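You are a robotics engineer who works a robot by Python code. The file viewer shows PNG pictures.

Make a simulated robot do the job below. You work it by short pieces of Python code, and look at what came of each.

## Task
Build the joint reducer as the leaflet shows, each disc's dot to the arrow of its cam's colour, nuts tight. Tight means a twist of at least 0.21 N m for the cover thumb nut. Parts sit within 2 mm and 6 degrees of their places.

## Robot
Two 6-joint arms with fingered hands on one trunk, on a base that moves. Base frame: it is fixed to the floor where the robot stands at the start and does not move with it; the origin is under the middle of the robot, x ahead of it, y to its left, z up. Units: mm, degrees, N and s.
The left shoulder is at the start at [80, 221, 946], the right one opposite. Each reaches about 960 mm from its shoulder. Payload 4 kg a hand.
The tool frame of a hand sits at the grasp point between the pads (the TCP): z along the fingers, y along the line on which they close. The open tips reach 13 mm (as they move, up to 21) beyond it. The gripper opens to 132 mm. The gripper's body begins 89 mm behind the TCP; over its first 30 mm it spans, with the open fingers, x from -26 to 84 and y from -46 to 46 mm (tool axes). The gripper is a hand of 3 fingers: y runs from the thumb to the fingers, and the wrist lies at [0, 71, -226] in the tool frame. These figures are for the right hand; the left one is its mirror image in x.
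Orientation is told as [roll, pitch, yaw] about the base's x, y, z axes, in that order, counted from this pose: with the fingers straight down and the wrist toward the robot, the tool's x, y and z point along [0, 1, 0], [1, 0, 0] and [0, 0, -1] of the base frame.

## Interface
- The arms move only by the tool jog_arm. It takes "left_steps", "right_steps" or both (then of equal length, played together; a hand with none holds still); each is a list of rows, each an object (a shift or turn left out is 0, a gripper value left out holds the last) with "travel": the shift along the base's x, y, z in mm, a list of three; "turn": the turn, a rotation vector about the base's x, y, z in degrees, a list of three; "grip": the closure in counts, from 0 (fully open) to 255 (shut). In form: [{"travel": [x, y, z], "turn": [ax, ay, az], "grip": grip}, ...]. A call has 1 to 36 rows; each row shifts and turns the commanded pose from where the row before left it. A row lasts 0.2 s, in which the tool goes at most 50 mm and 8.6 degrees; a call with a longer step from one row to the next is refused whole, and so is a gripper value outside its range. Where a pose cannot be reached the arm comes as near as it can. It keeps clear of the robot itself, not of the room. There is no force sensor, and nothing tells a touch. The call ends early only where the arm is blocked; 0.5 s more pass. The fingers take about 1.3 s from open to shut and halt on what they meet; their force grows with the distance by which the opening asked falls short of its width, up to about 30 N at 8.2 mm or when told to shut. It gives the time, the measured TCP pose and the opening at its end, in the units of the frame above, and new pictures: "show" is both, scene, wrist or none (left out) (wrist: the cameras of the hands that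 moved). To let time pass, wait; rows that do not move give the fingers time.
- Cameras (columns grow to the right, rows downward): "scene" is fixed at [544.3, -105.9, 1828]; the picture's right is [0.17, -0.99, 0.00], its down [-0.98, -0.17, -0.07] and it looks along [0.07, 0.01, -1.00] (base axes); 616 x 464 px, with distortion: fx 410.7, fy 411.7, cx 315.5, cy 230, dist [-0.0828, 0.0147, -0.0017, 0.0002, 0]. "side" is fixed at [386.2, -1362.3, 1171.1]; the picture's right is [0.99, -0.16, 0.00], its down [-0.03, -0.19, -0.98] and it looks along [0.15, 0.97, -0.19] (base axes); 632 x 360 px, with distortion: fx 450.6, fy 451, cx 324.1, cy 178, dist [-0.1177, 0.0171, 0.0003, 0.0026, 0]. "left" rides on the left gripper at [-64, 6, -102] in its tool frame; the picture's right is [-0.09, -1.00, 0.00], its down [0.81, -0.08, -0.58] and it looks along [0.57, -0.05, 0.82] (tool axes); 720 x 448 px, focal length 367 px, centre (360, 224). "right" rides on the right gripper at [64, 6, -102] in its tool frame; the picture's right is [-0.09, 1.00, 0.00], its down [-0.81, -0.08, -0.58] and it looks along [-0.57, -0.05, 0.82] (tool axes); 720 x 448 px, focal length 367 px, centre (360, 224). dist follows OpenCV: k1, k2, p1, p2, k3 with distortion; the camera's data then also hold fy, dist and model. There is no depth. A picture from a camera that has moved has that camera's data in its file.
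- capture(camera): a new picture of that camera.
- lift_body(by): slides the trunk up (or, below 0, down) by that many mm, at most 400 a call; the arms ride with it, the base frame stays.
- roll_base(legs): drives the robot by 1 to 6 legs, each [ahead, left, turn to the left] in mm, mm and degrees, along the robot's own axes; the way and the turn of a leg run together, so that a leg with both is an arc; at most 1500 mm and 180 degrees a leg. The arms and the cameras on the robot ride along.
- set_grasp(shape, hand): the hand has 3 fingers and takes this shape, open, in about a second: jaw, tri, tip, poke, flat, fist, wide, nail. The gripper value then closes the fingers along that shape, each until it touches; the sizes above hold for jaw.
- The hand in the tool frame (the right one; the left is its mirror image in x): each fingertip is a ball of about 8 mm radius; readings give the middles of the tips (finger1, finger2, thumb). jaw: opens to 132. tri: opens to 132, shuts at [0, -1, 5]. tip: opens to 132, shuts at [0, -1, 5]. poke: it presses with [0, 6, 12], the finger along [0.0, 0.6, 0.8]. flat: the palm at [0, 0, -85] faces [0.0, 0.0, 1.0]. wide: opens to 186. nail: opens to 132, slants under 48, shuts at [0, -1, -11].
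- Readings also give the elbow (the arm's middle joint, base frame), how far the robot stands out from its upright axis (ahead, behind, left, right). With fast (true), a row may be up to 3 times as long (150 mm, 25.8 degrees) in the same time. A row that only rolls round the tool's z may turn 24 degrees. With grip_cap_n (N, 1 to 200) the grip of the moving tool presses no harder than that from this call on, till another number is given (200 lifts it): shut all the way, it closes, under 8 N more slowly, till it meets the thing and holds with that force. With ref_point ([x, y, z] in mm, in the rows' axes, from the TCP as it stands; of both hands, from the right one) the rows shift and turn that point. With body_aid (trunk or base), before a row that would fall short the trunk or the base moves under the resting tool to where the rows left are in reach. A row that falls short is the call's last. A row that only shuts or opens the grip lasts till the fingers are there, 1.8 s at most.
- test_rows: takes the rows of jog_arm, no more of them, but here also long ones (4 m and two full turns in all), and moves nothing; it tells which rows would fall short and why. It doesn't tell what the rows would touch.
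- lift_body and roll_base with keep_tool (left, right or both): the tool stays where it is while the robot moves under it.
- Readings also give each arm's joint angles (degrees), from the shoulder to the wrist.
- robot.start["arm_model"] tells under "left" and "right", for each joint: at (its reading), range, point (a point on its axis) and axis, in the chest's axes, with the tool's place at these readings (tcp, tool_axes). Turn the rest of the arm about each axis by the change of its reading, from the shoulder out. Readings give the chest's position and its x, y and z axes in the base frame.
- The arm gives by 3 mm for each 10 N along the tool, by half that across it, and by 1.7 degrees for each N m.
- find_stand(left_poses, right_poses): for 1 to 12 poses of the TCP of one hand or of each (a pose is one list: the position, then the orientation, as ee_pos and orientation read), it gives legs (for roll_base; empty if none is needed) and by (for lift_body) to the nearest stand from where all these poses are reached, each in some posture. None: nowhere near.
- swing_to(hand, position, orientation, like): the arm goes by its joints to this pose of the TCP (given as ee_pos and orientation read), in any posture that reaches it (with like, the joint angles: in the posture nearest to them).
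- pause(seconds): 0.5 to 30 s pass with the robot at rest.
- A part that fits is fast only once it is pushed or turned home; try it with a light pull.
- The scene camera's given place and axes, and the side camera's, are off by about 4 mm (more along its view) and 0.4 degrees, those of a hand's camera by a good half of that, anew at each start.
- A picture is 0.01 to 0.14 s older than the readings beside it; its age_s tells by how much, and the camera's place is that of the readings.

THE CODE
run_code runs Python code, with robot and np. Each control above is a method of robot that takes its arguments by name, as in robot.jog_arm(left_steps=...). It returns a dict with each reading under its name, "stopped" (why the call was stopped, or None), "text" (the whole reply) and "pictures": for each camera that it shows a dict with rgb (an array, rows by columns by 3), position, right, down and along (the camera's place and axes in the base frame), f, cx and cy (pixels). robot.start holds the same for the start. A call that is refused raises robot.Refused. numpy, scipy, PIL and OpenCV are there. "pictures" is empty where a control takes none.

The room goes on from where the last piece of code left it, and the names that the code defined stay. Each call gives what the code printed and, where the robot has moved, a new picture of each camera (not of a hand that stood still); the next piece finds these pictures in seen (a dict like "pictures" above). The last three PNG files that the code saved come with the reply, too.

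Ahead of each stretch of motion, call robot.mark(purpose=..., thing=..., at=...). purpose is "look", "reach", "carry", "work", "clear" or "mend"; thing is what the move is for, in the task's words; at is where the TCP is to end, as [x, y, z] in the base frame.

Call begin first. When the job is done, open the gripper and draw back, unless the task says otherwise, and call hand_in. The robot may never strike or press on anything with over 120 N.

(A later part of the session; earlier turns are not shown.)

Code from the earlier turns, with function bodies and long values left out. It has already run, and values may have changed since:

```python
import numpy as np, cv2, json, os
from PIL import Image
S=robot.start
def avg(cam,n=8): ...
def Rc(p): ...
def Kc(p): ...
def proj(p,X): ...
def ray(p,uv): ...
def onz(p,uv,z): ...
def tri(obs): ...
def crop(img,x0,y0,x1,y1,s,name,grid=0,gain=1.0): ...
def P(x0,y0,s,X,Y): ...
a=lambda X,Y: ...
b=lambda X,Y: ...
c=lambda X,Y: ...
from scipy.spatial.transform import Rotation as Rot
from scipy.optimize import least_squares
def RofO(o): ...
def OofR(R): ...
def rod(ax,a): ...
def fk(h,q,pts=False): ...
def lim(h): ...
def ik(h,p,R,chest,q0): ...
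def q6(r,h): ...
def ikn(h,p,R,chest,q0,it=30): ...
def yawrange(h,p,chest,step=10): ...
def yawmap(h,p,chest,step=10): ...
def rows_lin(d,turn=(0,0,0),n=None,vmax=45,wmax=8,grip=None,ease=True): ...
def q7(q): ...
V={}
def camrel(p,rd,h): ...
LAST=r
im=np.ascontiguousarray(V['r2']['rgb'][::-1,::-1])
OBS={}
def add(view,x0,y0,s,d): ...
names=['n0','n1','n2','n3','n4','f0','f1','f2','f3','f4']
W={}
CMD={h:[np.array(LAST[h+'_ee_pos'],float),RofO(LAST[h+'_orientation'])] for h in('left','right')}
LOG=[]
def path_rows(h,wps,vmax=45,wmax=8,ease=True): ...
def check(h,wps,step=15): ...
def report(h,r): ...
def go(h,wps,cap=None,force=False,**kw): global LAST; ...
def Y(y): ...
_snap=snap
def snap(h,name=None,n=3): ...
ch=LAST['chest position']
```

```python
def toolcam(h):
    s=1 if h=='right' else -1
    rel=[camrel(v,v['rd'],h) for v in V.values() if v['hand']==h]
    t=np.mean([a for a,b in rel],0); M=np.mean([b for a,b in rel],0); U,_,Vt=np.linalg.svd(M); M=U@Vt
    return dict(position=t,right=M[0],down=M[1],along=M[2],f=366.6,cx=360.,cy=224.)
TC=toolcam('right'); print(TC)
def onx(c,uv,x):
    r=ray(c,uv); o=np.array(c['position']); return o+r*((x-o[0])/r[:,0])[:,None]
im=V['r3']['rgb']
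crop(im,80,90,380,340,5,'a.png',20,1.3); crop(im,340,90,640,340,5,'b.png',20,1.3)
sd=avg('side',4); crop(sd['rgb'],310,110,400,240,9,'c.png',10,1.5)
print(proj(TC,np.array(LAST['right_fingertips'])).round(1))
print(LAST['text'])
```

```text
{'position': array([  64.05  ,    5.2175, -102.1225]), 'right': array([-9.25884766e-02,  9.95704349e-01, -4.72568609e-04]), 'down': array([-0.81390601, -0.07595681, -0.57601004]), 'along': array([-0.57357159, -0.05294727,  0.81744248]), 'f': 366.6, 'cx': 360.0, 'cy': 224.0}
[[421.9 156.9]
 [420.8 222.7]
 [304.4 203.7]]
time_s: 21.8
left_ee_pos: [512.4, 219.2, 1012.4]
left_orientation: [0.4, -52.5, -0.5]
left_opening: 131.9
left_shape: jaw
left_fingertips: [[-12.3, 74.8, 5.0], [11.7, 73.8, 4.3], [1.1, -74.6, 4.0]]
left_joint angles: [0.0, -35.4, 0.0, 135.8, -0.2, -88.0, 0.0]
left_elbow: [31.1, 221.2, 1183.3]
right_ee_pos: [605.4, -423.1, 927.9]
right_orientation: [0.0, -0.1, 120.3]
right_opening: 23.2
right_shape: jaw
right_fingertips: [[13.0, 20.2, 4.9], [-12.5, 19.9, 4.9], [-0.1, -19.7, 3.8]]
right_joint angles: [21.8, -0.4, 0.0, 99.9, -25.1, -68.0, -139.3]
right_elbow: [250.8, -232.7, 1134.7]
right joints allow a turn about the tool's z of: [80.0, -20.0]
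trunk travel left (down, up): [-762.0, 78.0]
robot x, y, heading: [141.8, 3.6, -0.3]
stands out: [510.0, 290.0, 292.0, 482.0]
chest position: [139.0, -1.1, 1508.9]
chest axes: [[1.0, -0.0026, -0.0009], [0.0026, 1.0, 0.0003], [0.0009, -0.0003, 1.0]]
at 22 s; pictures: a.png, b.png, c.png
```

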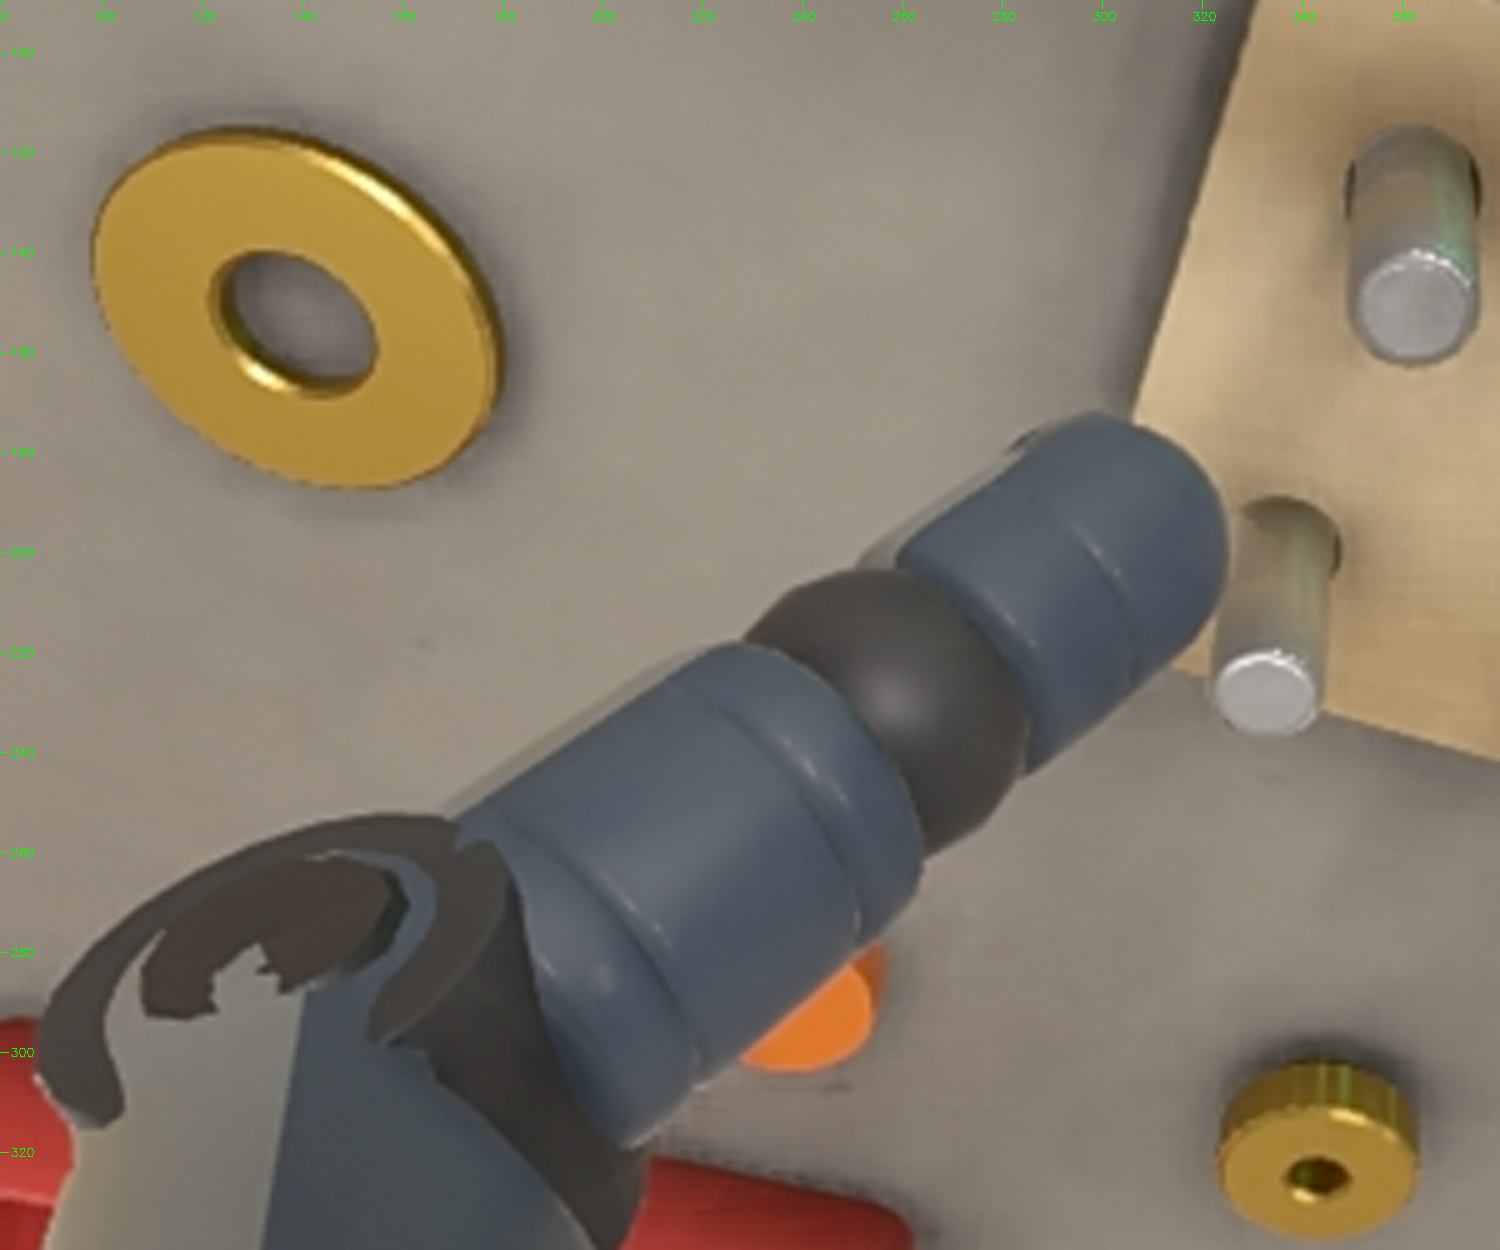

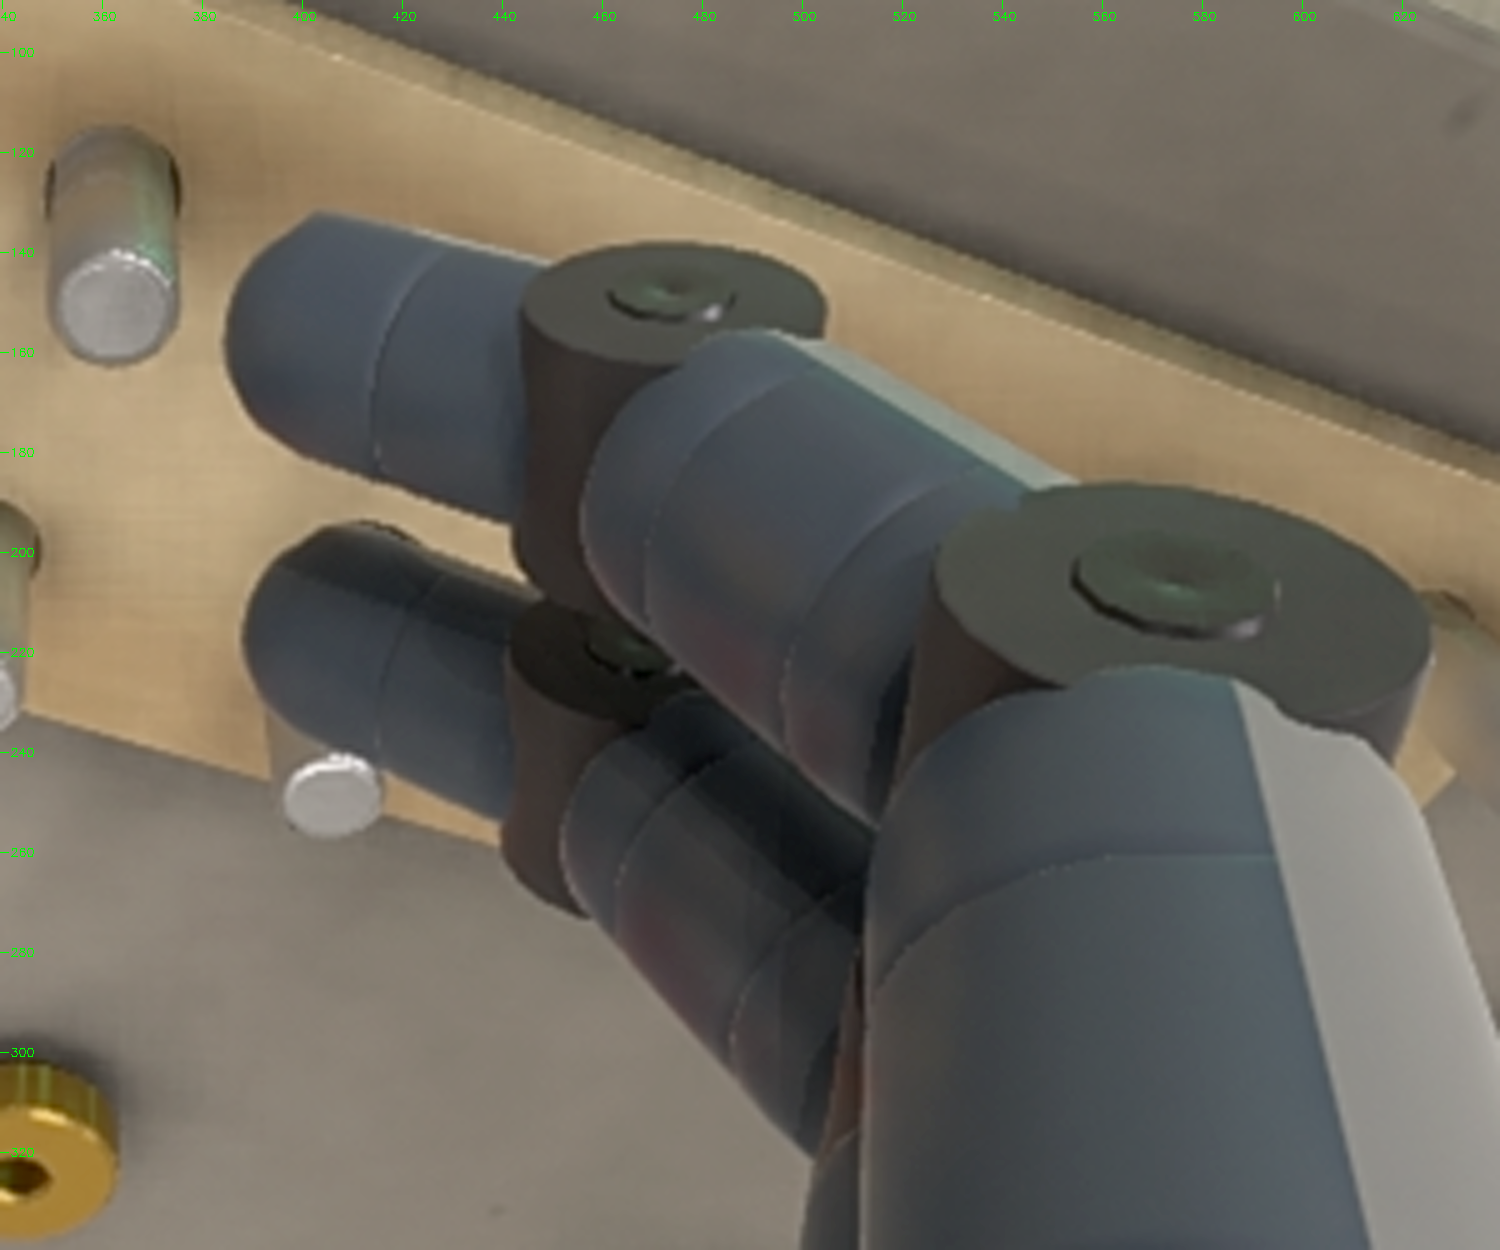

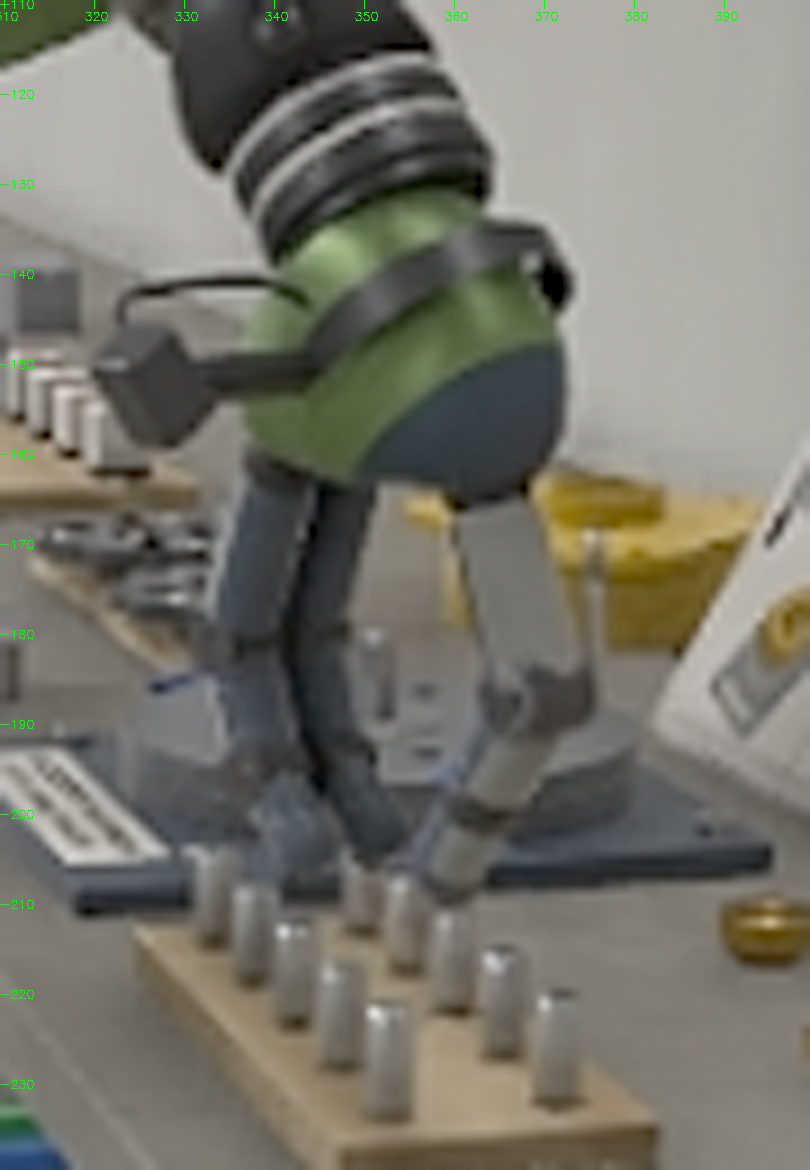

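```python
def sphere_sil(c,X,r,n=60):
    o=np.array(c['position']);d=np.array(X)-o;L=np.linalg.norm(d);d=d/L
    u=np.cross(d,[0,0,1.]);u/=np.linalg.norm(u);v=np.cross(d,u);a=np.arcsin(r/L);t=np.linspace(0,2*np.pi,n)
    return proj(c,o+100*(np.cos(a)*d+np.sin(a)*(np.cos(t)[:,None]*u+np.sin(t)[:,None]*v)))
def over(img,box,s,curves=(),pts=(),gain=1.2,grid=10):
    x0,y0,x1,y1=box
    im=cv2.resize(img[y0:y1,x0:x1],None,fx=s,fy=s,interpolation=cv2.INTER_CUBIC)
    im=np.ascontiguousarray(np.clip(255*(im/255.)**(1/gain),0,255).astype(np.uint8))
    cols=[(255,0,0),(0,255,0),(255,255,0),(0,255,255),(255,0,255)]
    for i,cu in enumerate(curves):
        col=cols[0]
        if isinstance(cu,tuple): cu,ci=cu; col=cols[ci]
        q=((np.array(cu)-[x0,y0]+.5)*s-.5)
        cv2.polylines(im,[np.round(q*16).astype(np.int32)],False,col,1,cv2.LINE_AA,4)
    for q in pts:
        q=(np.array(q)-[x0,y0]+.5)*s-.5; cv2.circle(im,tuple(np.round(q).astype(int)),2,(0,255,0),-1)
    if grid:
        for x in range(-(-x0//grid)*grid,x1,grid):
            X=int((x-x0+.5)*s); cv2.line(im,(X,0),(X,8),(0,255,0),1); cv2.putText(im,str(x),(X-10,20),0,.4,(0,255,0),1)
        for y in range(-(-y0//grid)*grid,y1,grid):
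            Y_=int((y-y0+.5)*s); cv2.line(im,(0,Y_),(8,Y_),(0,255,0),1); cv2.putText(im,str(y),(10,Y_+4),0,.4,(0,255,0),1)
    return im
def save(im,n): Image.fromarray(im).save(n)
tips0=S['right_fingertips']
cur=[sphere_sil(TC,t,8) for t in tips0]
im=V['r0']['rgb']
save(np.hstack([over(im,(90,130,190,270),7,cur,gain=1.5),over(im,(525,100,645,240),7,cur,gain=1.5)]),'a.png')
cur=[sphere_sil(TC,t,8) for t in LAST['right_fingertips']]
save(over(V['r3']['rgb'],(260,120,460,260),7,cur),'b.png')
a_=lambda X,Y_:P(80,90,5,X,Y_); b_=lambda X,Y_:P(340,90,5,X,Y_)
print('thumb ball joint',onx(TC,a_(885,712),0),'thumb knuckle',onx(TC,a_(270,935),11))
print('finger dip',onx(TC,b_(670,298),22),'pip',onx(TC,b_(1178,585),24))
```

```text
thumb ball joint [[  0.         -32.83984557 -10.8421974 ]] thumb knuckle [[ 11.         -51.69529902 -40.49625123]]
finger dip [[ 22.          31.3420753  -11.93759518]] pip [[ 24.          41.58620809 -44.69273423]]
at 22 s; pictures: a.png, b.png
```

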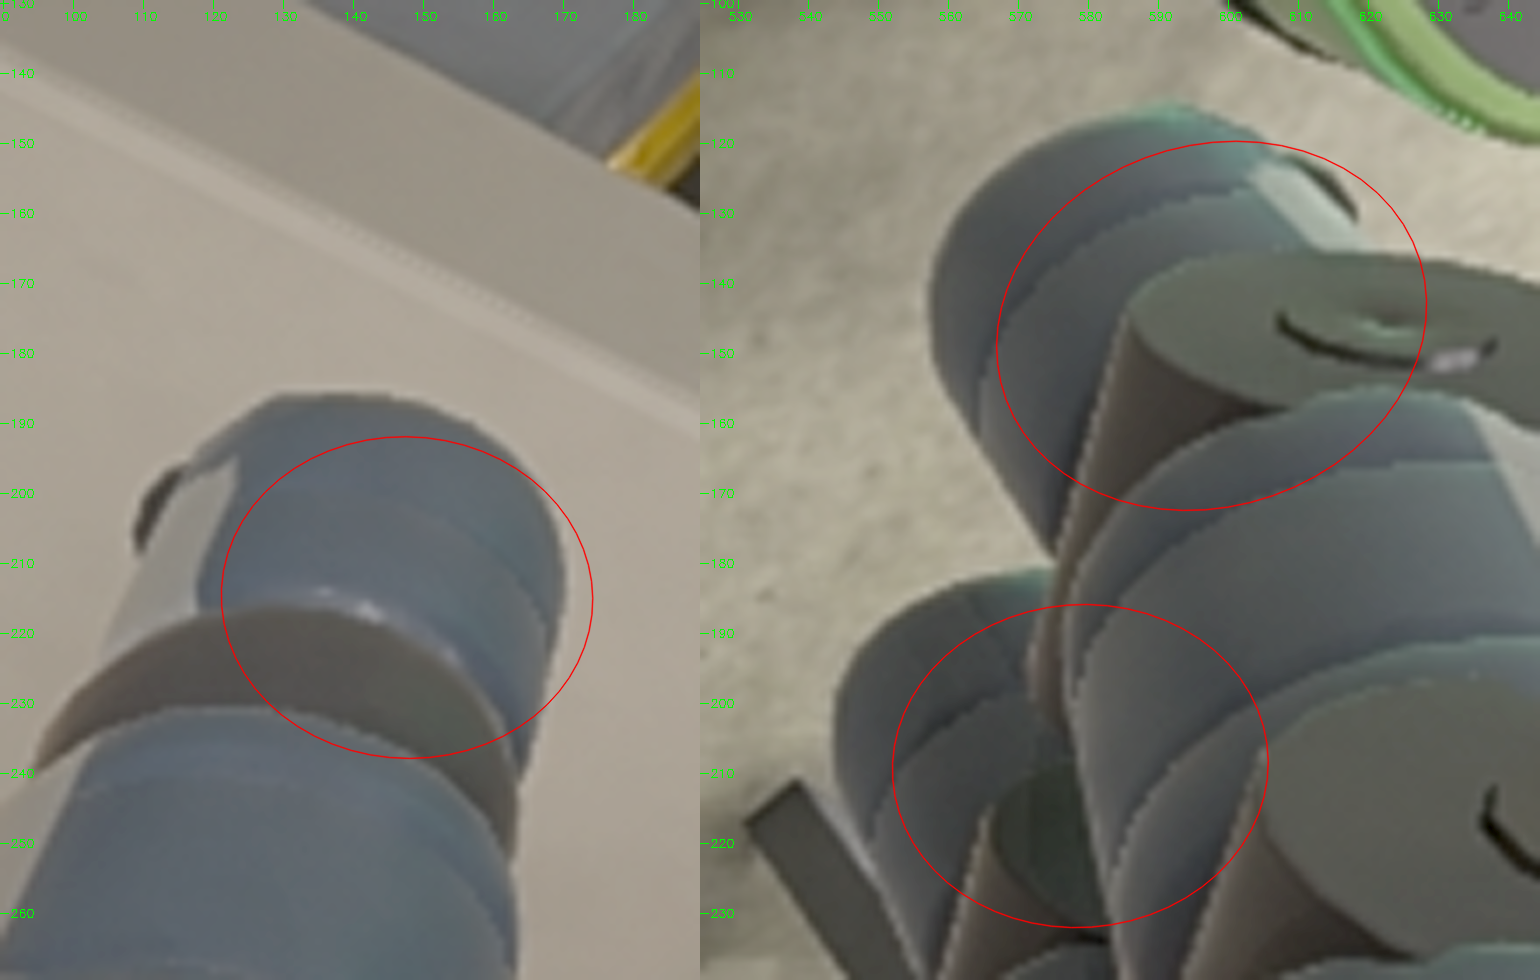

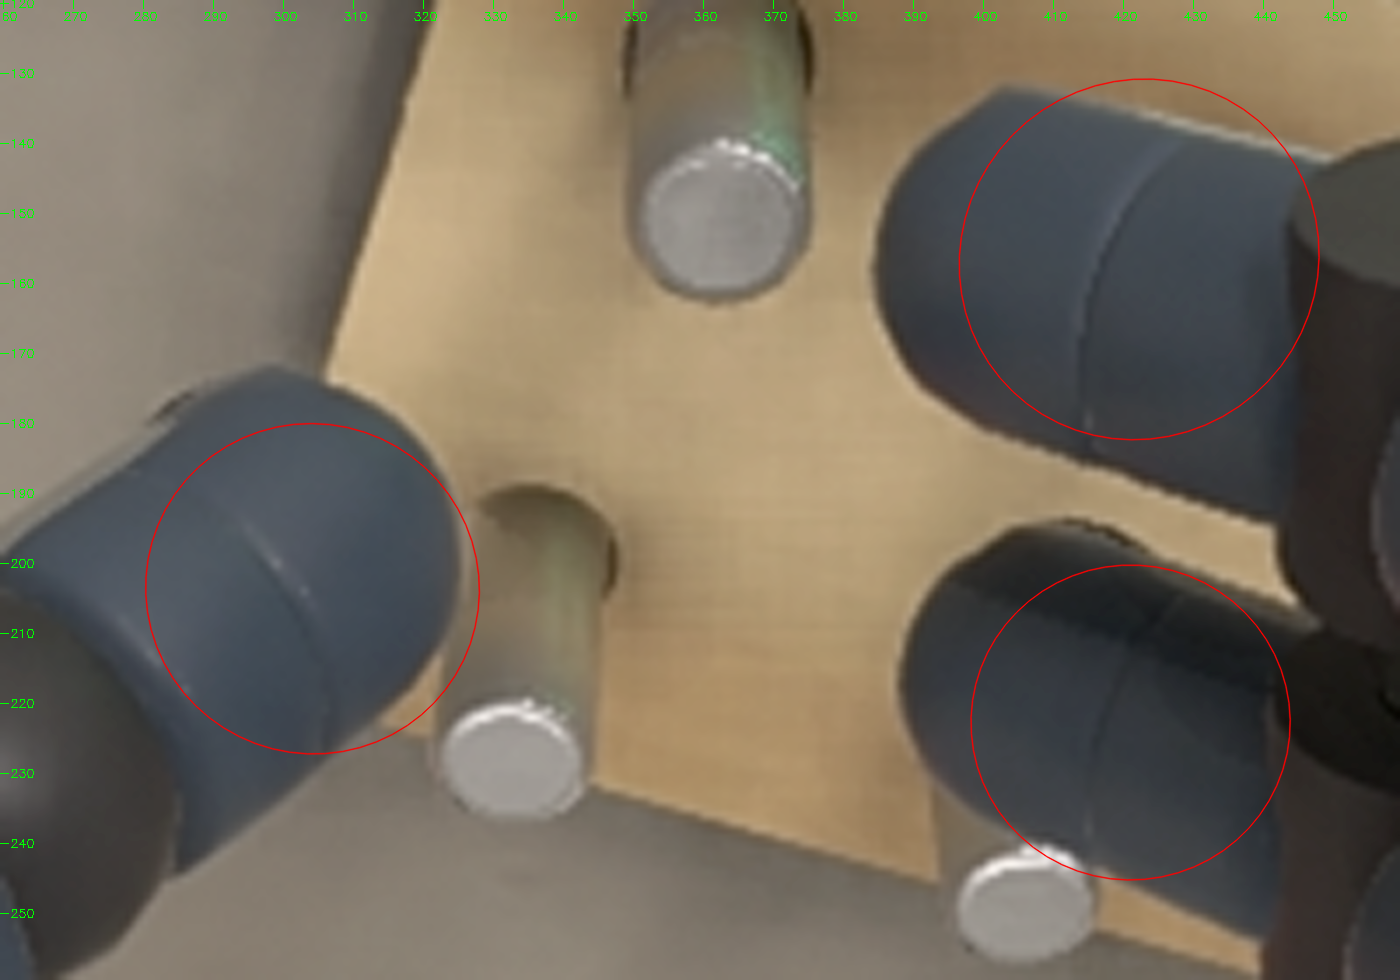

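```python
NOM={h:toolcam(h) for h in('left','right')}
def rvm(v): return Rot.from_rotvec(np.radians(v)).as_matrix()
def prior_pose(v):
    h=v['hand'];rd=v['rd'];R1=RofO(rd[h+'_orientation']);t1=np.array(rd[h+'_ee_pos'])
    N=NOM[h];R2=Rc(v).T@Rc(N);U,_,Vt=np.linalg.svd(R1+R2);R=U@Vt
    t2=np.array(v['position'])-R@N['position']
    return (t1+t2)/2,R
MOUNT={'right':np.array([0.,2.2,0,0,0,0]),'left':np.zeros(6)}
def mcam(h,m=None):
    m=MOUNT[h] if m is None else m; N=NOM[h]; M=Rc(N)@rvm(m[3:]).T
    return dict(position=N['position']+m[:3],right=M[0],down=M[1],along=M[2],f=366.6,cx=359.5,cy=223.5)
def wcam(h,t,R,m=None):
    c=mcam(h,m); M=Rc(c)@R.T
    return dict(position=t+R@c['position'],right=M[0],down=M[1],along=M[2],f=c['f'],cx=c['cx'],cy=c['cy'])
def fproj(c,X):
    q=(np.atleast_2d(X)-c['position'])@Rc(c).T; return q[:,:2]/q[:,2:]*c['f']+[c['cx'],c['cy']]
POSE={}
TOOLOBS={'right':[],'left':[]}   # (tool point, uv, sigma px)
def BA(views=None,extra=None,verbose=True,sp=.55,sr=.12,spx=.3):
    views=views or sorted({v for o in OBS.values() for v in o})
    pts=[k for k,o in OBS.items() if sum(v in views for v in o)>=2]
    pr={v:prior_pose(V[v]) for v in views}
    for k in pts:
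        if k not in W: W[k]=tri([(wcam(V[v]['hand'],*pr[v]),uv) for v,uv in OBS[k].items() if v in views])[0]
    nv=len(views); ob={v:[(i,OBS[k][v]) for i,k in enumerate(pts) if v in OBS[k]] for v in views}
    ob={v:(np.array([a for a,b in o],int),np.array([b for a,b in o])) for v,o in ob.items()}
    def un(x): return {'right':x[:6],'left':x[6:12]},x[12:12+6*nv].reshape(-1,6),x[12+6*nv:].reshape(-1,3)
    def f(x,det=False):
        m,dv,X=un(x); res=[x[:3]/2.2,x[3:6]/.25,x[6:9]/2.2,x[9:12]/.25]; D={}
        for i,v in enumerate(views):
            h=V[v]['hand'];t,R=pr[v]; c=wcam(h,t+dv[i,:3],rvm(dv[i,3:])@R,m[h])
            e=(fproj(c,X[ob[v][0]])-ob[v][1]); D[v]=np.sqrt((e**2).mean())
            res+=[e.ravel()/spx,dv[i,:3]/sp,dv[i,3:]/sr]
        for h in m:
            for X_,uv,s in TOOLOBS[h]: res.append((fproj(mcam(h,m[h]),np.array(X_))[0]-uv)/s)
        if extra: res.append(extra(dict(zip(pts,X))))
        return D if det else np.concatenate(res)
    x0=np.r_[MOUNT['right'],MOUNT['left'],np.zeros(6*nv),np.array([W[k] for k in pts]).ravel()]
    r=least_squares(f,x0,loss='soft_l1',f_scale=2.5,x_scale='jac'); m,dv,X=un(r.x)
    cov=np.linalg.pinv(r.jac.T@r.jac); sd=np.sqrt(np.diag(cov))
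    for h in m: MOUNT[h]=m[h].copy()
    for i,v in enumerate(views): POSE[v]=(pr[v][0]+dv[i,:3],rvm(dv[i,3:])@pr[v][1])
    for k,x in zip(pts,X): W[k]=x.copy()
    if verbose:
        D=f(r.x,True)
        for h,o in(('right',0),('left',6)): print(h,MOUNT[h].round(2),'+-',sd[o:o+6].round(2))
        for i,v in enumerate(views):
            s=''
            if 'cmd' in V[v]: s=f" vs cmd {(POSE[v][0]-V[v]['cmd'][0]).round(1)} {np.degrees(Rot.from_matrix(POSE[v][1]@V[v]['cmd'][1].T).as_rotvec()).round(2)}"
            print(v,'rms',D[v].round(2),dv[i].round(2),s)
def vc(v): return wcam(V[v]['hand'],*POSE[v])
OBS['n0']['r3']=P(260,120,7,720,218); OBS['f0']['r3']=P(260,120,7,511,762); OBS['f1']['r3']=P(260,120,7,1026,907)
OBS['nutB']['r3']=P(80,90,5,1317,1178); OBS['c2']['r3']=P(340,90,5,1456,772); OBS['spot']['r3']=(422.3,47.5)
del OBS['spot']['r3']
TOOLOBS['right']=[([0,0,5],fproj(mcam('right',np.zeros(6)),np.array([0,0,5.]))[0]+[-6.2,-2.5],np.array([1.,2.5]))]
def rackc(Wd):
    r=[]
    for i in (0,1,2,3,5,6,7,8): r.append((np.linalg.norm(Wd[names[i]]-Wd[names[i+1]])-40)/.25)
    zs=np.array([Wd[k][2] for k in names]); return np.r_[r,(zs-zs.mean())/.1]
BA(extra=rackc)
for k in W: print(k,W[k].round(1))
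t,R=POSE['r3']; print('n0 in tool',(R.T@(W['n0']-t)).round(2))
```

```text
right [-1.1   1.85 -0.1  -0.01  0.02 -0.04] +- [1.28 0.47 1.9  0.13 0.14 0.19]
left [ 0. -0.  0. -0.  0. -0.] +- [2.2  2.2  2.2  0.25 0.25 0.25]
r0 rms 0.72 [ 0.16  0.95 -0.38 -0.05 -0.03 -0.04] 
r1 rms 2.53 [ 0.35 -0.91  0.11  0.11 -0.05 -0.15] 
r2 rms 5.3 [-0.15  0.47 -0.71  0.07 -0.18 -0.12] 
r3 rms 2.58 [-0.37 -0.5   1.18 -0.07  0.55  0.88]  vs cmd [-2.9 -0.2  3.7] [0.01 0.58 1.1 ]
n0 [ 606.6 -419.7  879.2]
n1 [ 603.2 -379.4  879.2]
n2 [ 599.6 -339.5  879.2]
n3 [ 595.8 -299.6  879.2]
n4 [ 592.2 -259.6  879.2]
f0 [ 650.9 -415.3  879.2]
f1 [ 646.9 -375.3  879.3]
f2 [ 643.4 -335.5  879.2]
f3 [ 639.8 -295.6  879.2]
f4 [ 635.9 -255.7  879.2]
c0 [ 587.1 -441.3  852.9]
c1 [ 673.1 -433.3  850.4]
c2 [ 605.2 -199.   815.9]
nutB [ 748.  -368.2  851. ]
spot [ 564.3 -407.9  836.7]
n0 in tool [-4.49  2.56 49.4 ]
at 22 s; pictures: none, as the robot has not moved
```

```python
del OBS['c2']['r3']; W['c2']=np.array([570.8,-243.4,850.7])
BA(extra=rackc)
for k in W: print(k,W[k].round(1),{v:(fproj(vc(v),W[k])[0]-uv).round(1).tolist() for v,uv in OBS[k].items()})
t,R=POSE['r3']; print('n0 in tool',(R.T@(W['n0']-t)).round(2))
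```

```text
right [-0.94  2.3  -0.15  0.13 -0.03  0.06] +- [1.25 0.46 1.88 0.13 0.13 0.18]
left [ 0.  0. -0. -0.  0. -0.] +- [2.2  2.2  2.2  0.25 0.25 0.25]
r0 rms 0.1 [-0.06  0.4   0.22  0.01 -0.04  0.01] 
r1 rms 0.16 [ 0.12 -0.65  0.33 -0.02 -0.02 -0.08] 
r2 rms 0.13 [-0.22  0.24 -0.07  0.02 -0.02  0.06] 
r3 rms 0.09 [ 0.16 -0.03 -0.49 -0.02  0.06 -0.01]  vs cmd [-2.4  0.3  2. ] [0.06 0.09 0.22]
n0 [ 606.3 -420.2  880.7] {'r0': [0.0, -0.2], 'r1': [-0.1, 0.1], 'r2': [0.0, -0.1], 'r3': [0.1, 0.1]}
n1 [ 602.7 -380.3  880.7] {'r0': [-0.2, 0.1], 'r1': [-0.1, -0.1], 'r2': [0.1, -0.0]}
n2 [ 599.1 -340.6  880.7] {'r0': [0.0, 0.2], 'r1': [-0.0, 0.1], 'r2': [0.1, -0.1]}
n3 [ 595.3 -300.8  880.7] {'r0': [0.3, 0.1], 'r1': [-0.1, 0.1], 'r2': [-0.1, -0.0]}
n4 [ 591.6 -261.   880.7] {'r0': [0.0, -0.1], 'r1': [-0.1, 0.0], 'r2': [0.0, -0.0]}
f0 [ 650.3 -416.1  880.7] {'r0': [0.1, -0.1], 'r1': [0.0, 0.1], 'r2': [-0.1, 0.1], 'r3': [-0.0, -0.1]}
f1 [ 646.6 -376.3  880.7] {'r0': [0.1, -0.1], 'r1': [0.0, 0.2], 'r2': [-0.0, -0.1], 'r3': [-0.1, -0.0]}
f2 [ 642.8 -336.6  880.7] {'r0': [0.1, -0.0], 'r1': [-0.2, 0.2], 'r2': [0.1, -0.1]}
f3 [ 639.1 -296.8  880.7] {'r0': [0.0, 0.0], 'r1': [-0.0, -0.1], 'r2': [-0.0, 0.1]}
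f4 [ 635.2 -257.   880.7] {'r0': [-0.1, -0.1], 'r1': [0.1, 0.0], 'r2': [0.1, 0.1]}
c0 [ 586.8 -442.   854.1] {'r0': [-0.1, 0.1], 'r1': [-0.2, -0.6], 'r2': [0.3, 0.3]}
c1 [ 672.5 -434.1  852.1] {'r0': [-0.2, -0.0], 'r1': [0.2, -0.1], 'r2': [0.1, 0.1]}
c2 [ 569.9 -242.8  853.2] {'r0': [-0.1, 0.0], 'r1': [0.2, 0.0], 'r2': [-0.0, -0.0]}
nutB [ 747.2 -369.7  852.9] {'r0': [-0.0, 0.1], 'r1': [0.1, -0.0], 'r2': [-0.2, 0.0], 'r3': [0.1, -0.1]}
spot [ 564.  -408.8  838.2] {'r0': [0.1, 0.1], 'r1': [0.1, -0.0], 'r2': [-0.3, -0.1]}
n0 in tool [-2.83  2.33 46.31]
at 22 s; pictures: none, as the robot has not moved
```

```python
t,R=POSE['r3']; tgt=W['n0']-R@np.array([0.2,2.5,-3]); 
d=tgt-t; print(d)
p0=CMD['right'][0]
r=go('right',[(p0+[d[0],d[1],-22],None,208),(p0+d,None,208,15)])
snap('right','r4')
r=go('right',[(CMD['right'][0],None,255)],cap=10)
snap('right','r5')
save(np.hstack([over(V[v]['rgb'],(290,110,450,270),5) for v in('r4','r5')]),'a.png')
```

```text
[  2.63447933   1.42424768 -49.31379292]
right t 23.1 stopped None pos [608.0, -423.3, 876.4] ori [0.0, -0.1, 120.3] d [-2.1 -0.7  0.7] [0.09 0.05 0.3 ] open 24.4 tips [[13.0, 20.2, 4.9], [-12.5, 19.9, 4.9], [0.3, -21.0, 3.7]]
right t 24.5 stopped None pos [608.0, -423.2, 876.3] ori [0.0, -0.1, 120.3] d [-2.1 -0.6  0.6] [0.09 0.05 0.3 ] open 1.8 tips [[12.2, 7.1, 3.6], [-11.8, 9.5, 4.6], [-0.6, -6.4, 3.3]]
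at 25 s; pictures: scene, right, side, a.png
```

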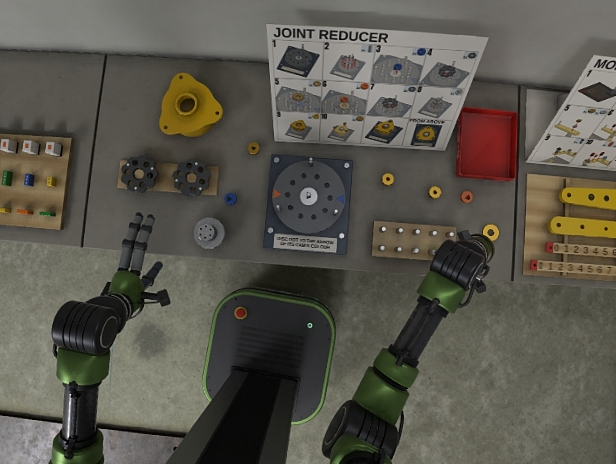

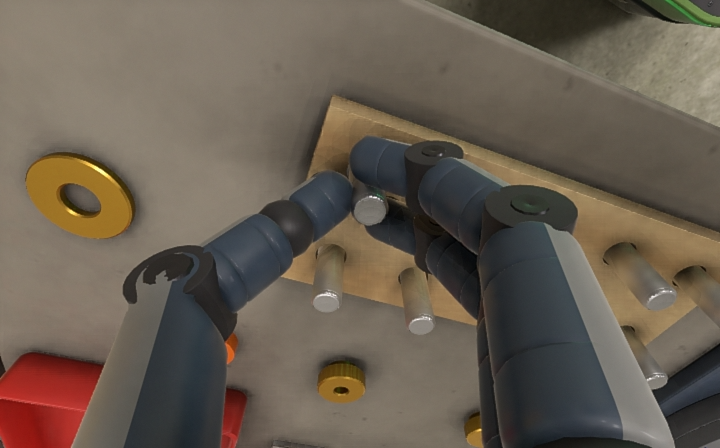

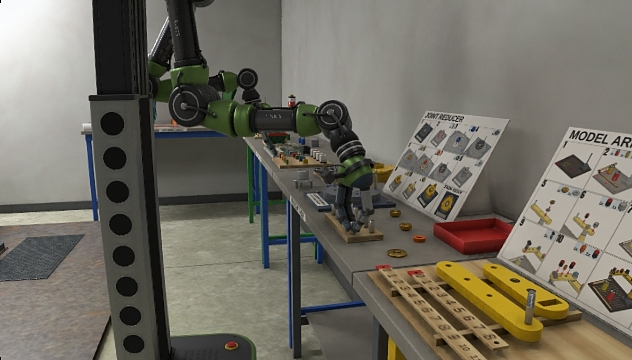

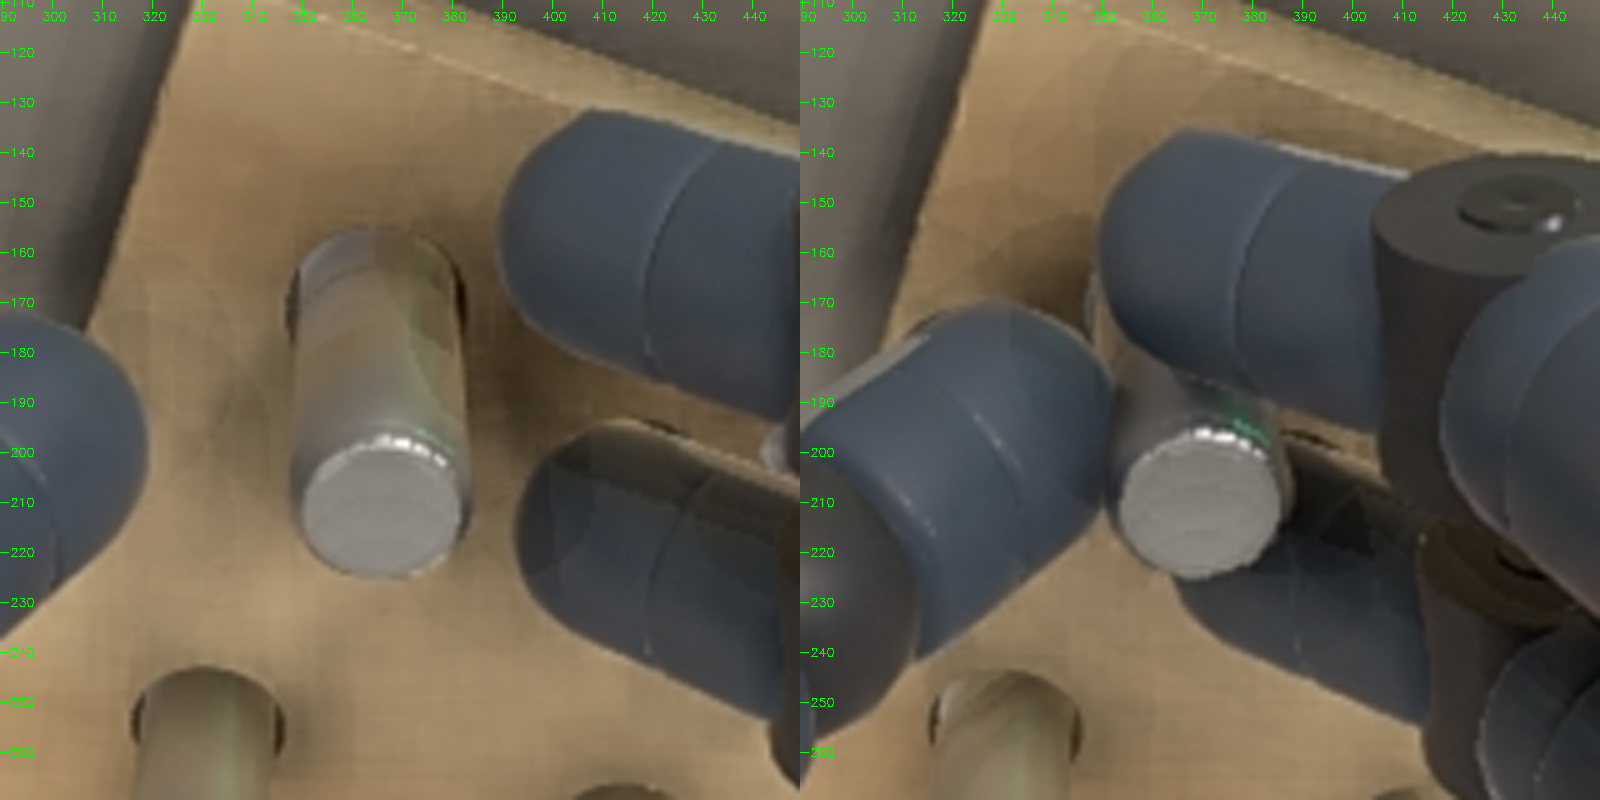

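```python
save(over(V['r1']['rgb'],(380,295,540,435),9,gain=1.6),'a.png')
save(over(V['r2']['rgb'],(440,245,580,395),9,gain=1.6),'b.png')
```

```text
at 25 s; pictures: a.png, b.png
```

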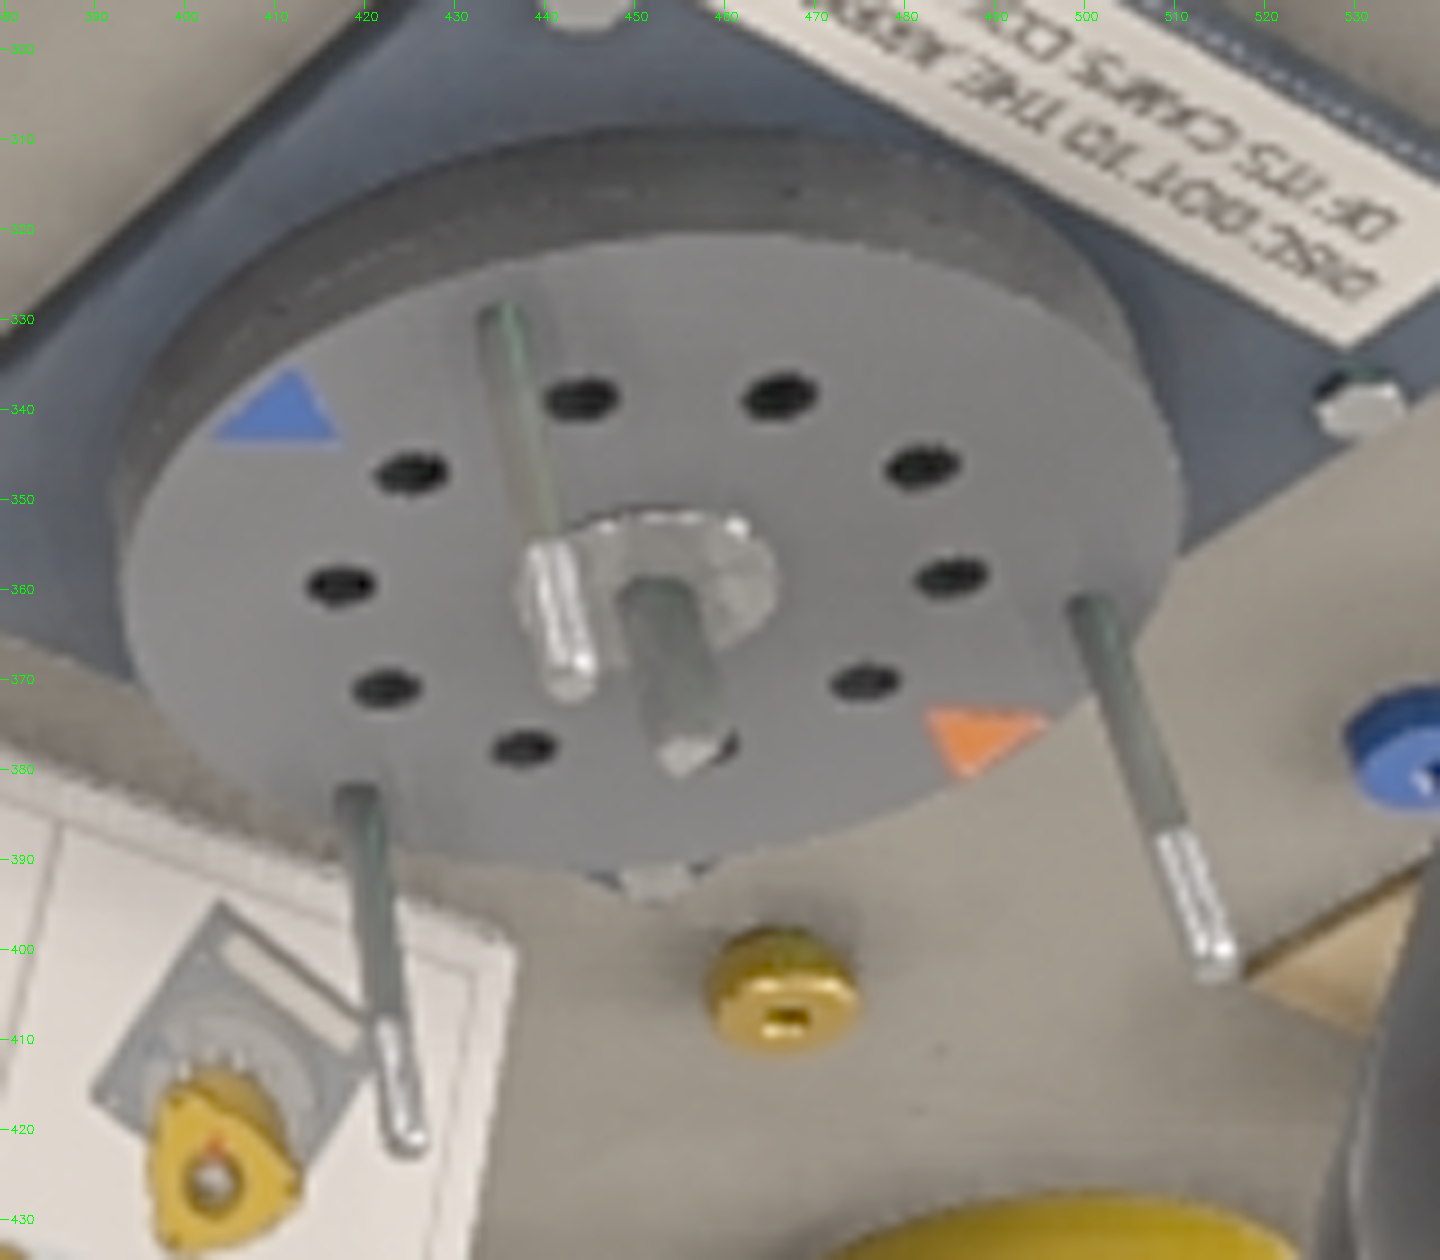

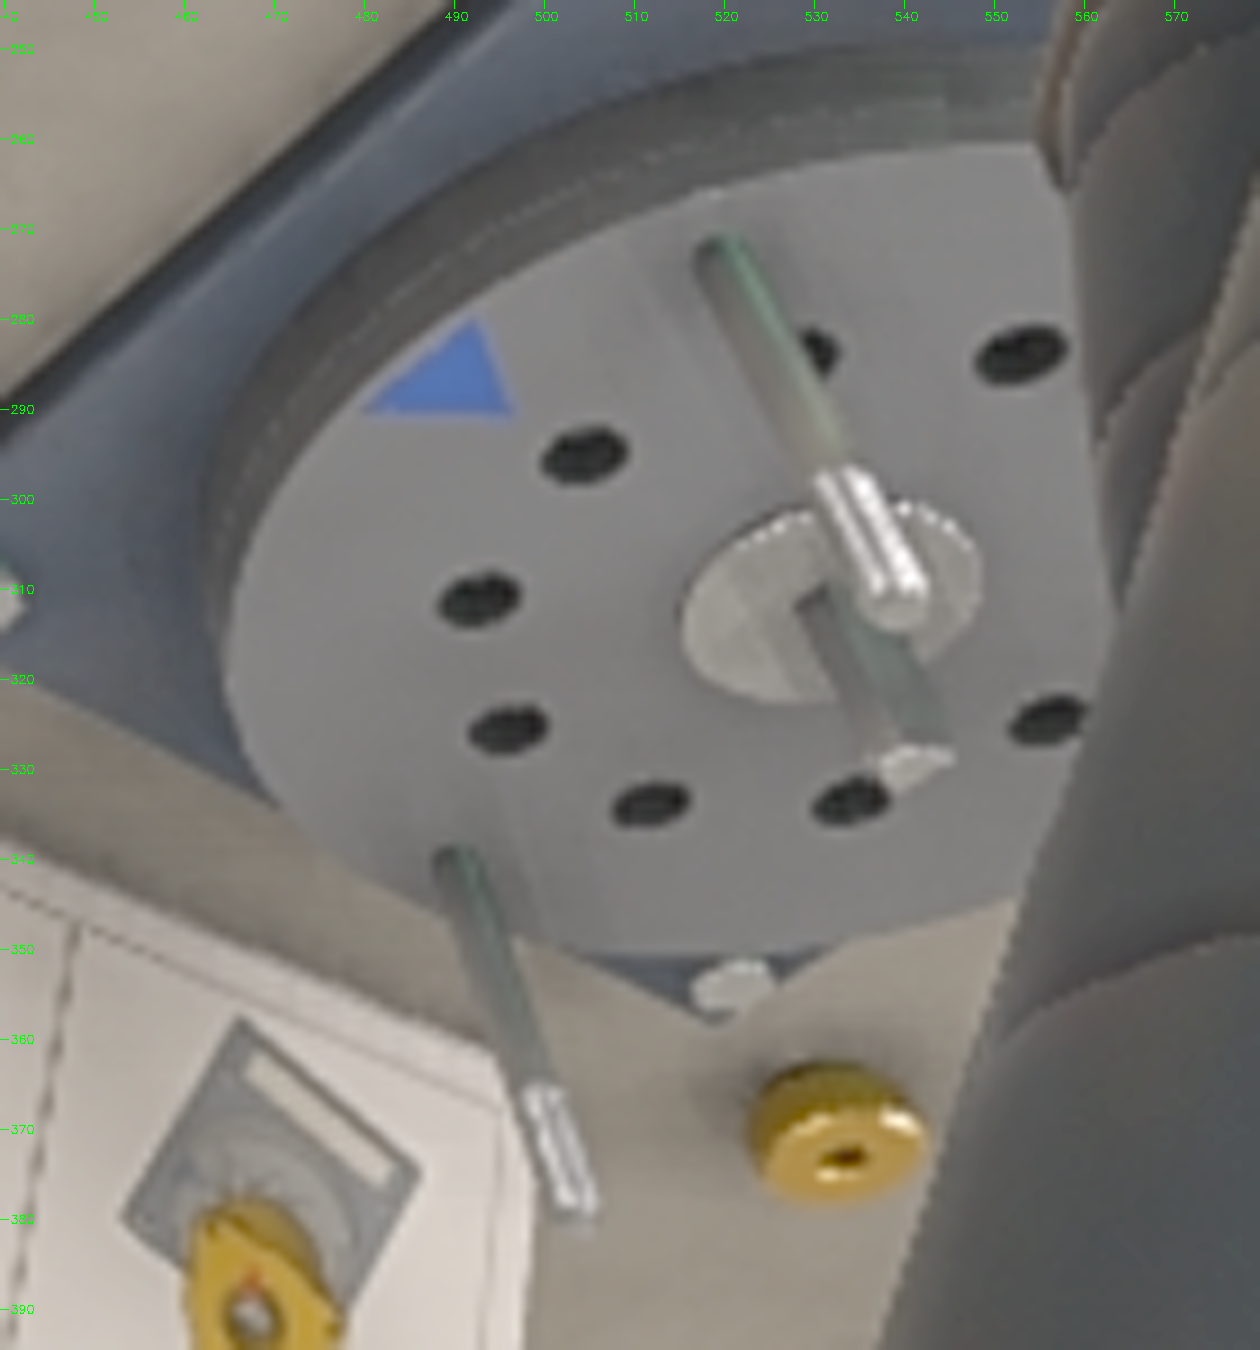

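```python
add('r1',380,295,9,{'h0':(412,472),'h1':(341,585),'h2':(387,689),'h3':(524,749),'h5':(865,681),'h6':(951,577),'h7':(922,467),'h8':(780,396),'h9':(582,399),'sR':(571,683),'sF':(405,1147),'nutC':(786,1019)})
add('r2',440,245,9,{'h0':(584,455),'h1':(479,599),'h2':(509,729),'h3':(651,805),'h4':(851,802),'h5':(1047,720),'h8':(1021,354),'sR':(898,610),'sF':(578,1215),'nutC':(845,1158)})
BA(extra=rackc)
for k in W:
    if k[0] in 'hs' or k=='nutC': print(k,W[k].round(1))
def ringpts(x): th=np.radians(x[4]+36*np.arange(10)); return np.c_[x[0]+x[3]*np.cos(th),x[1]+x[3]*np.sin(th),np.full(10,x[2])]
def f(x):
    H=ringpts(x); return np.concatenate([fproj(vc(v),H[i])[0]-uv for i in range(10) for v,uv in OBS.get(f'h{i}',{}).items()])
rr=least_squares(f,[681,-74,875,49,-84.4]); RING=rr.x; print(RING.round(2),np.abs(rr.fun).max())
for nm,v,uv in (('sR','r1',P(380,295,9,571,683)),('sF','r1',P(380,295,9,405,1147)),('sL','r1',P(380,295,9,1217,970))):
    X=onz(vc(v),uv,W['sR'][2])[0]; d=X-RING[:3]; print(nm,X.round(1),np.hypot(d[0],d[1]).round(1),np.degrees(np.arctan2(d[1],d[0])).round(1))
print('shaft',tri([(vc('r1'),P(380,295,9,688,753)),(vc('r2'),P(440,245,9,910,768))]))
```

```text
right [-0.94  2.3  -0.15  0.14 -0.03  0.06] +- [1.25 0.45 1.88 0.13 0.13 0.18]
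left [-0.  0.  0.  0. -0. -0.] +- [2.2  2.2  2.2  0.25 0.25 0.25]
r0 rms 0.1 [-0.06  0.39  0.21  0.01 -0.03  0.01] 
r1 rms 0.13 [ 0.15 -0.64  0.32 -0.02 -0.02 -0.09] 
r2 rms 0.11 [-0.25  0.23 -0.06  0.02 -0.03  0.06] 
r3 rms 0.09 [ 0.16 -0.02 -0.49 -0.02  0.06 -0.01]  vs cmd [-2.4  0.3  2. ] [0.06 0.09 0.22]
spot [ 564.  -408.8  838.1]
h0 [ 686.3 -121.5  872.6]
h1 [ 714.7 -109.2  872.6]
h2 [730.  -83.3 873.2]
h3 [727.2 -52.7 873.5]
h5 [677.4 -21.5 872.2]
h8 [635.4 -92.1 873.4]
sR [ 651.1 -138.9  934.5]
sF [753.7 -67.5 935.2]
nutC [776.6  78.9 855. ]
[681.6  -71.93 872.91  49.95 -84.83] 0.1792406336490444
sR [ 651.1 -138.8  934.5] 73.5 -114.5
sF [754.9 -66.  934.5] 73.6 4.7
sL [639.5 -10.1 934.5] 74.8 124.3
shaft (array([682.60313492, -69.55920835, 902.38590665]), [np.float64(0.21487145831089843), np.float64(0.21487145831089038)])
at 25 s; pictures: none, as the robot has not moved
```

```python
RING[3]=50
def studs(): th=np.radians(RING[4]+90+120*np.arange(3)); return np.c_[RING[0]+74*np.cos(th),RING[1]+74*np.sin(th)]
def handspheres(op):
    # tool-frame spheres along the fingers for an opening op (valid for small openings)
    k=(op-23)/2; out=[]
    th=[((0,-19.7-k,4),8.5),((0,-30.5-.9*k,-11),9.5),((0,-49.4-.55*k,-40.5),13),((0,-34,-89),13)]
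    chains=[th]+[[((s*12.3,20+k,5),8.5),((s*12,33.6+.9*k,-12),10),((s*12,44+.55*k,-44.7),12),((s*12,32,-89),13)] for s in(1,-1)]
    for c in chains:
        for (a,ra),(b,rb) in zip(c[:-1],c[1:]):
            for u in np.linspace(0,1,7): out.append(np.r_[np.array(a)*(1-u)+np.array(b)*u,ra*(1-u)+rb*u])
    return np.array(out)
def clear(t,R,op,cyl):
    s=handspheres(op); X=s[:,:3]@R.T+t; best=99
    for (x,y,zt,r) in cyl:
        dr=np.maximum(np.hypot(X[:,0]-x,X[:,1]-y)-r,0); dz=np.maximum(X[:,2]-zt,0)
        best=min(best,(np.hypot(dr,dz)-s[:,3]).min())
    return best
H=ringpts(RING); ST=[(x,y,934.7,4) for x,y in studs()]+[(RING[0],RING[1],903,8)]
yaws=np.arange(70,190,10); print('    ',yaws)
for i in range(10):
    a=[];b=[]
    for y in yaws:
        R=Y(y); t=H[i]+[0,0,24]-R@[0,3.5,0]
        a.append(clear(t,R,18,ST)); b.append(clear(t,R,18,[(H[j%10][0],H[j%10][1],901,6) for j in(i-1,i+1)]))
    print(i,'studs',np.round(a).astype(int));print('  neigh',np.round(b).astype(int))
```

```text
[ 70  80  90 100 110 120 130 140 150 160 170 180]
0 studs [  3   4   6   6   4   3   4   7   7   2  -4 -10]
  neigh [-5 -1  2  2 -1 -5 -8 -8 -7 -4 -2 -6]
1 studs [5 9 6 4 3 5 8 5 3 3 5 9]
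  neigh [-5 -7 -9 -7 -3  0  3  1 -2 -6 -8 -8]
2 studs [-8 -4  0  3  6  8  5  3  3  6  7  4]
  neigh [-8 -7 -3 -3 -7 -8 -8 -6 -2  1  2  0]
3 studs [ 12  15  16  13   9   5   0  -5 -10 -10  -5   0]
  neigh [-2 -6 -9 -9 -7 -5 -1 -5 -7 -9 -7 -4]
4 studs [ 3  6 11 16 16  7 -1 -7 -5  2 11 13]
  neigh [11  8  5  1 -4 -8 -9 -9 -7 -4 -2 -6]
5 studs [  8   4   2   2   4   1  -5 -11 -11  -6  -7 -11]
  neigh [ 6 10 13 13 10  7  4 -1 -5 -9 -9 -8]
6 studs [ -8 -10 -10  -7  -3  -5  -9 -10  -9  -7  -4  -1]
  neigh [-8 -4  1  5  8 11 14 12  9  5  2 -3]
7 studs [-4  0 -2 -5 -3  3  9  9  5  2  2  4]
  neigh [-5 -7 -9 -9 -6 -2  3  6  9 12 14 10]
8 studs [  8   7  -2 -10 -12  -6   3  11  19  17  12   7]
  neigh [-8 -7 -3 -3 -7 -8 -9 -9 -5  0  4  7]
9 studs [-9 -9 -7 -3  1  5  8 11 12  9  5  2]
  neigh [ 0 -3 -7 -9 -7 -5 -1 -5 -7 -9 -9 -7]
at 25 s; pictures: none, as the robot has not moved
```

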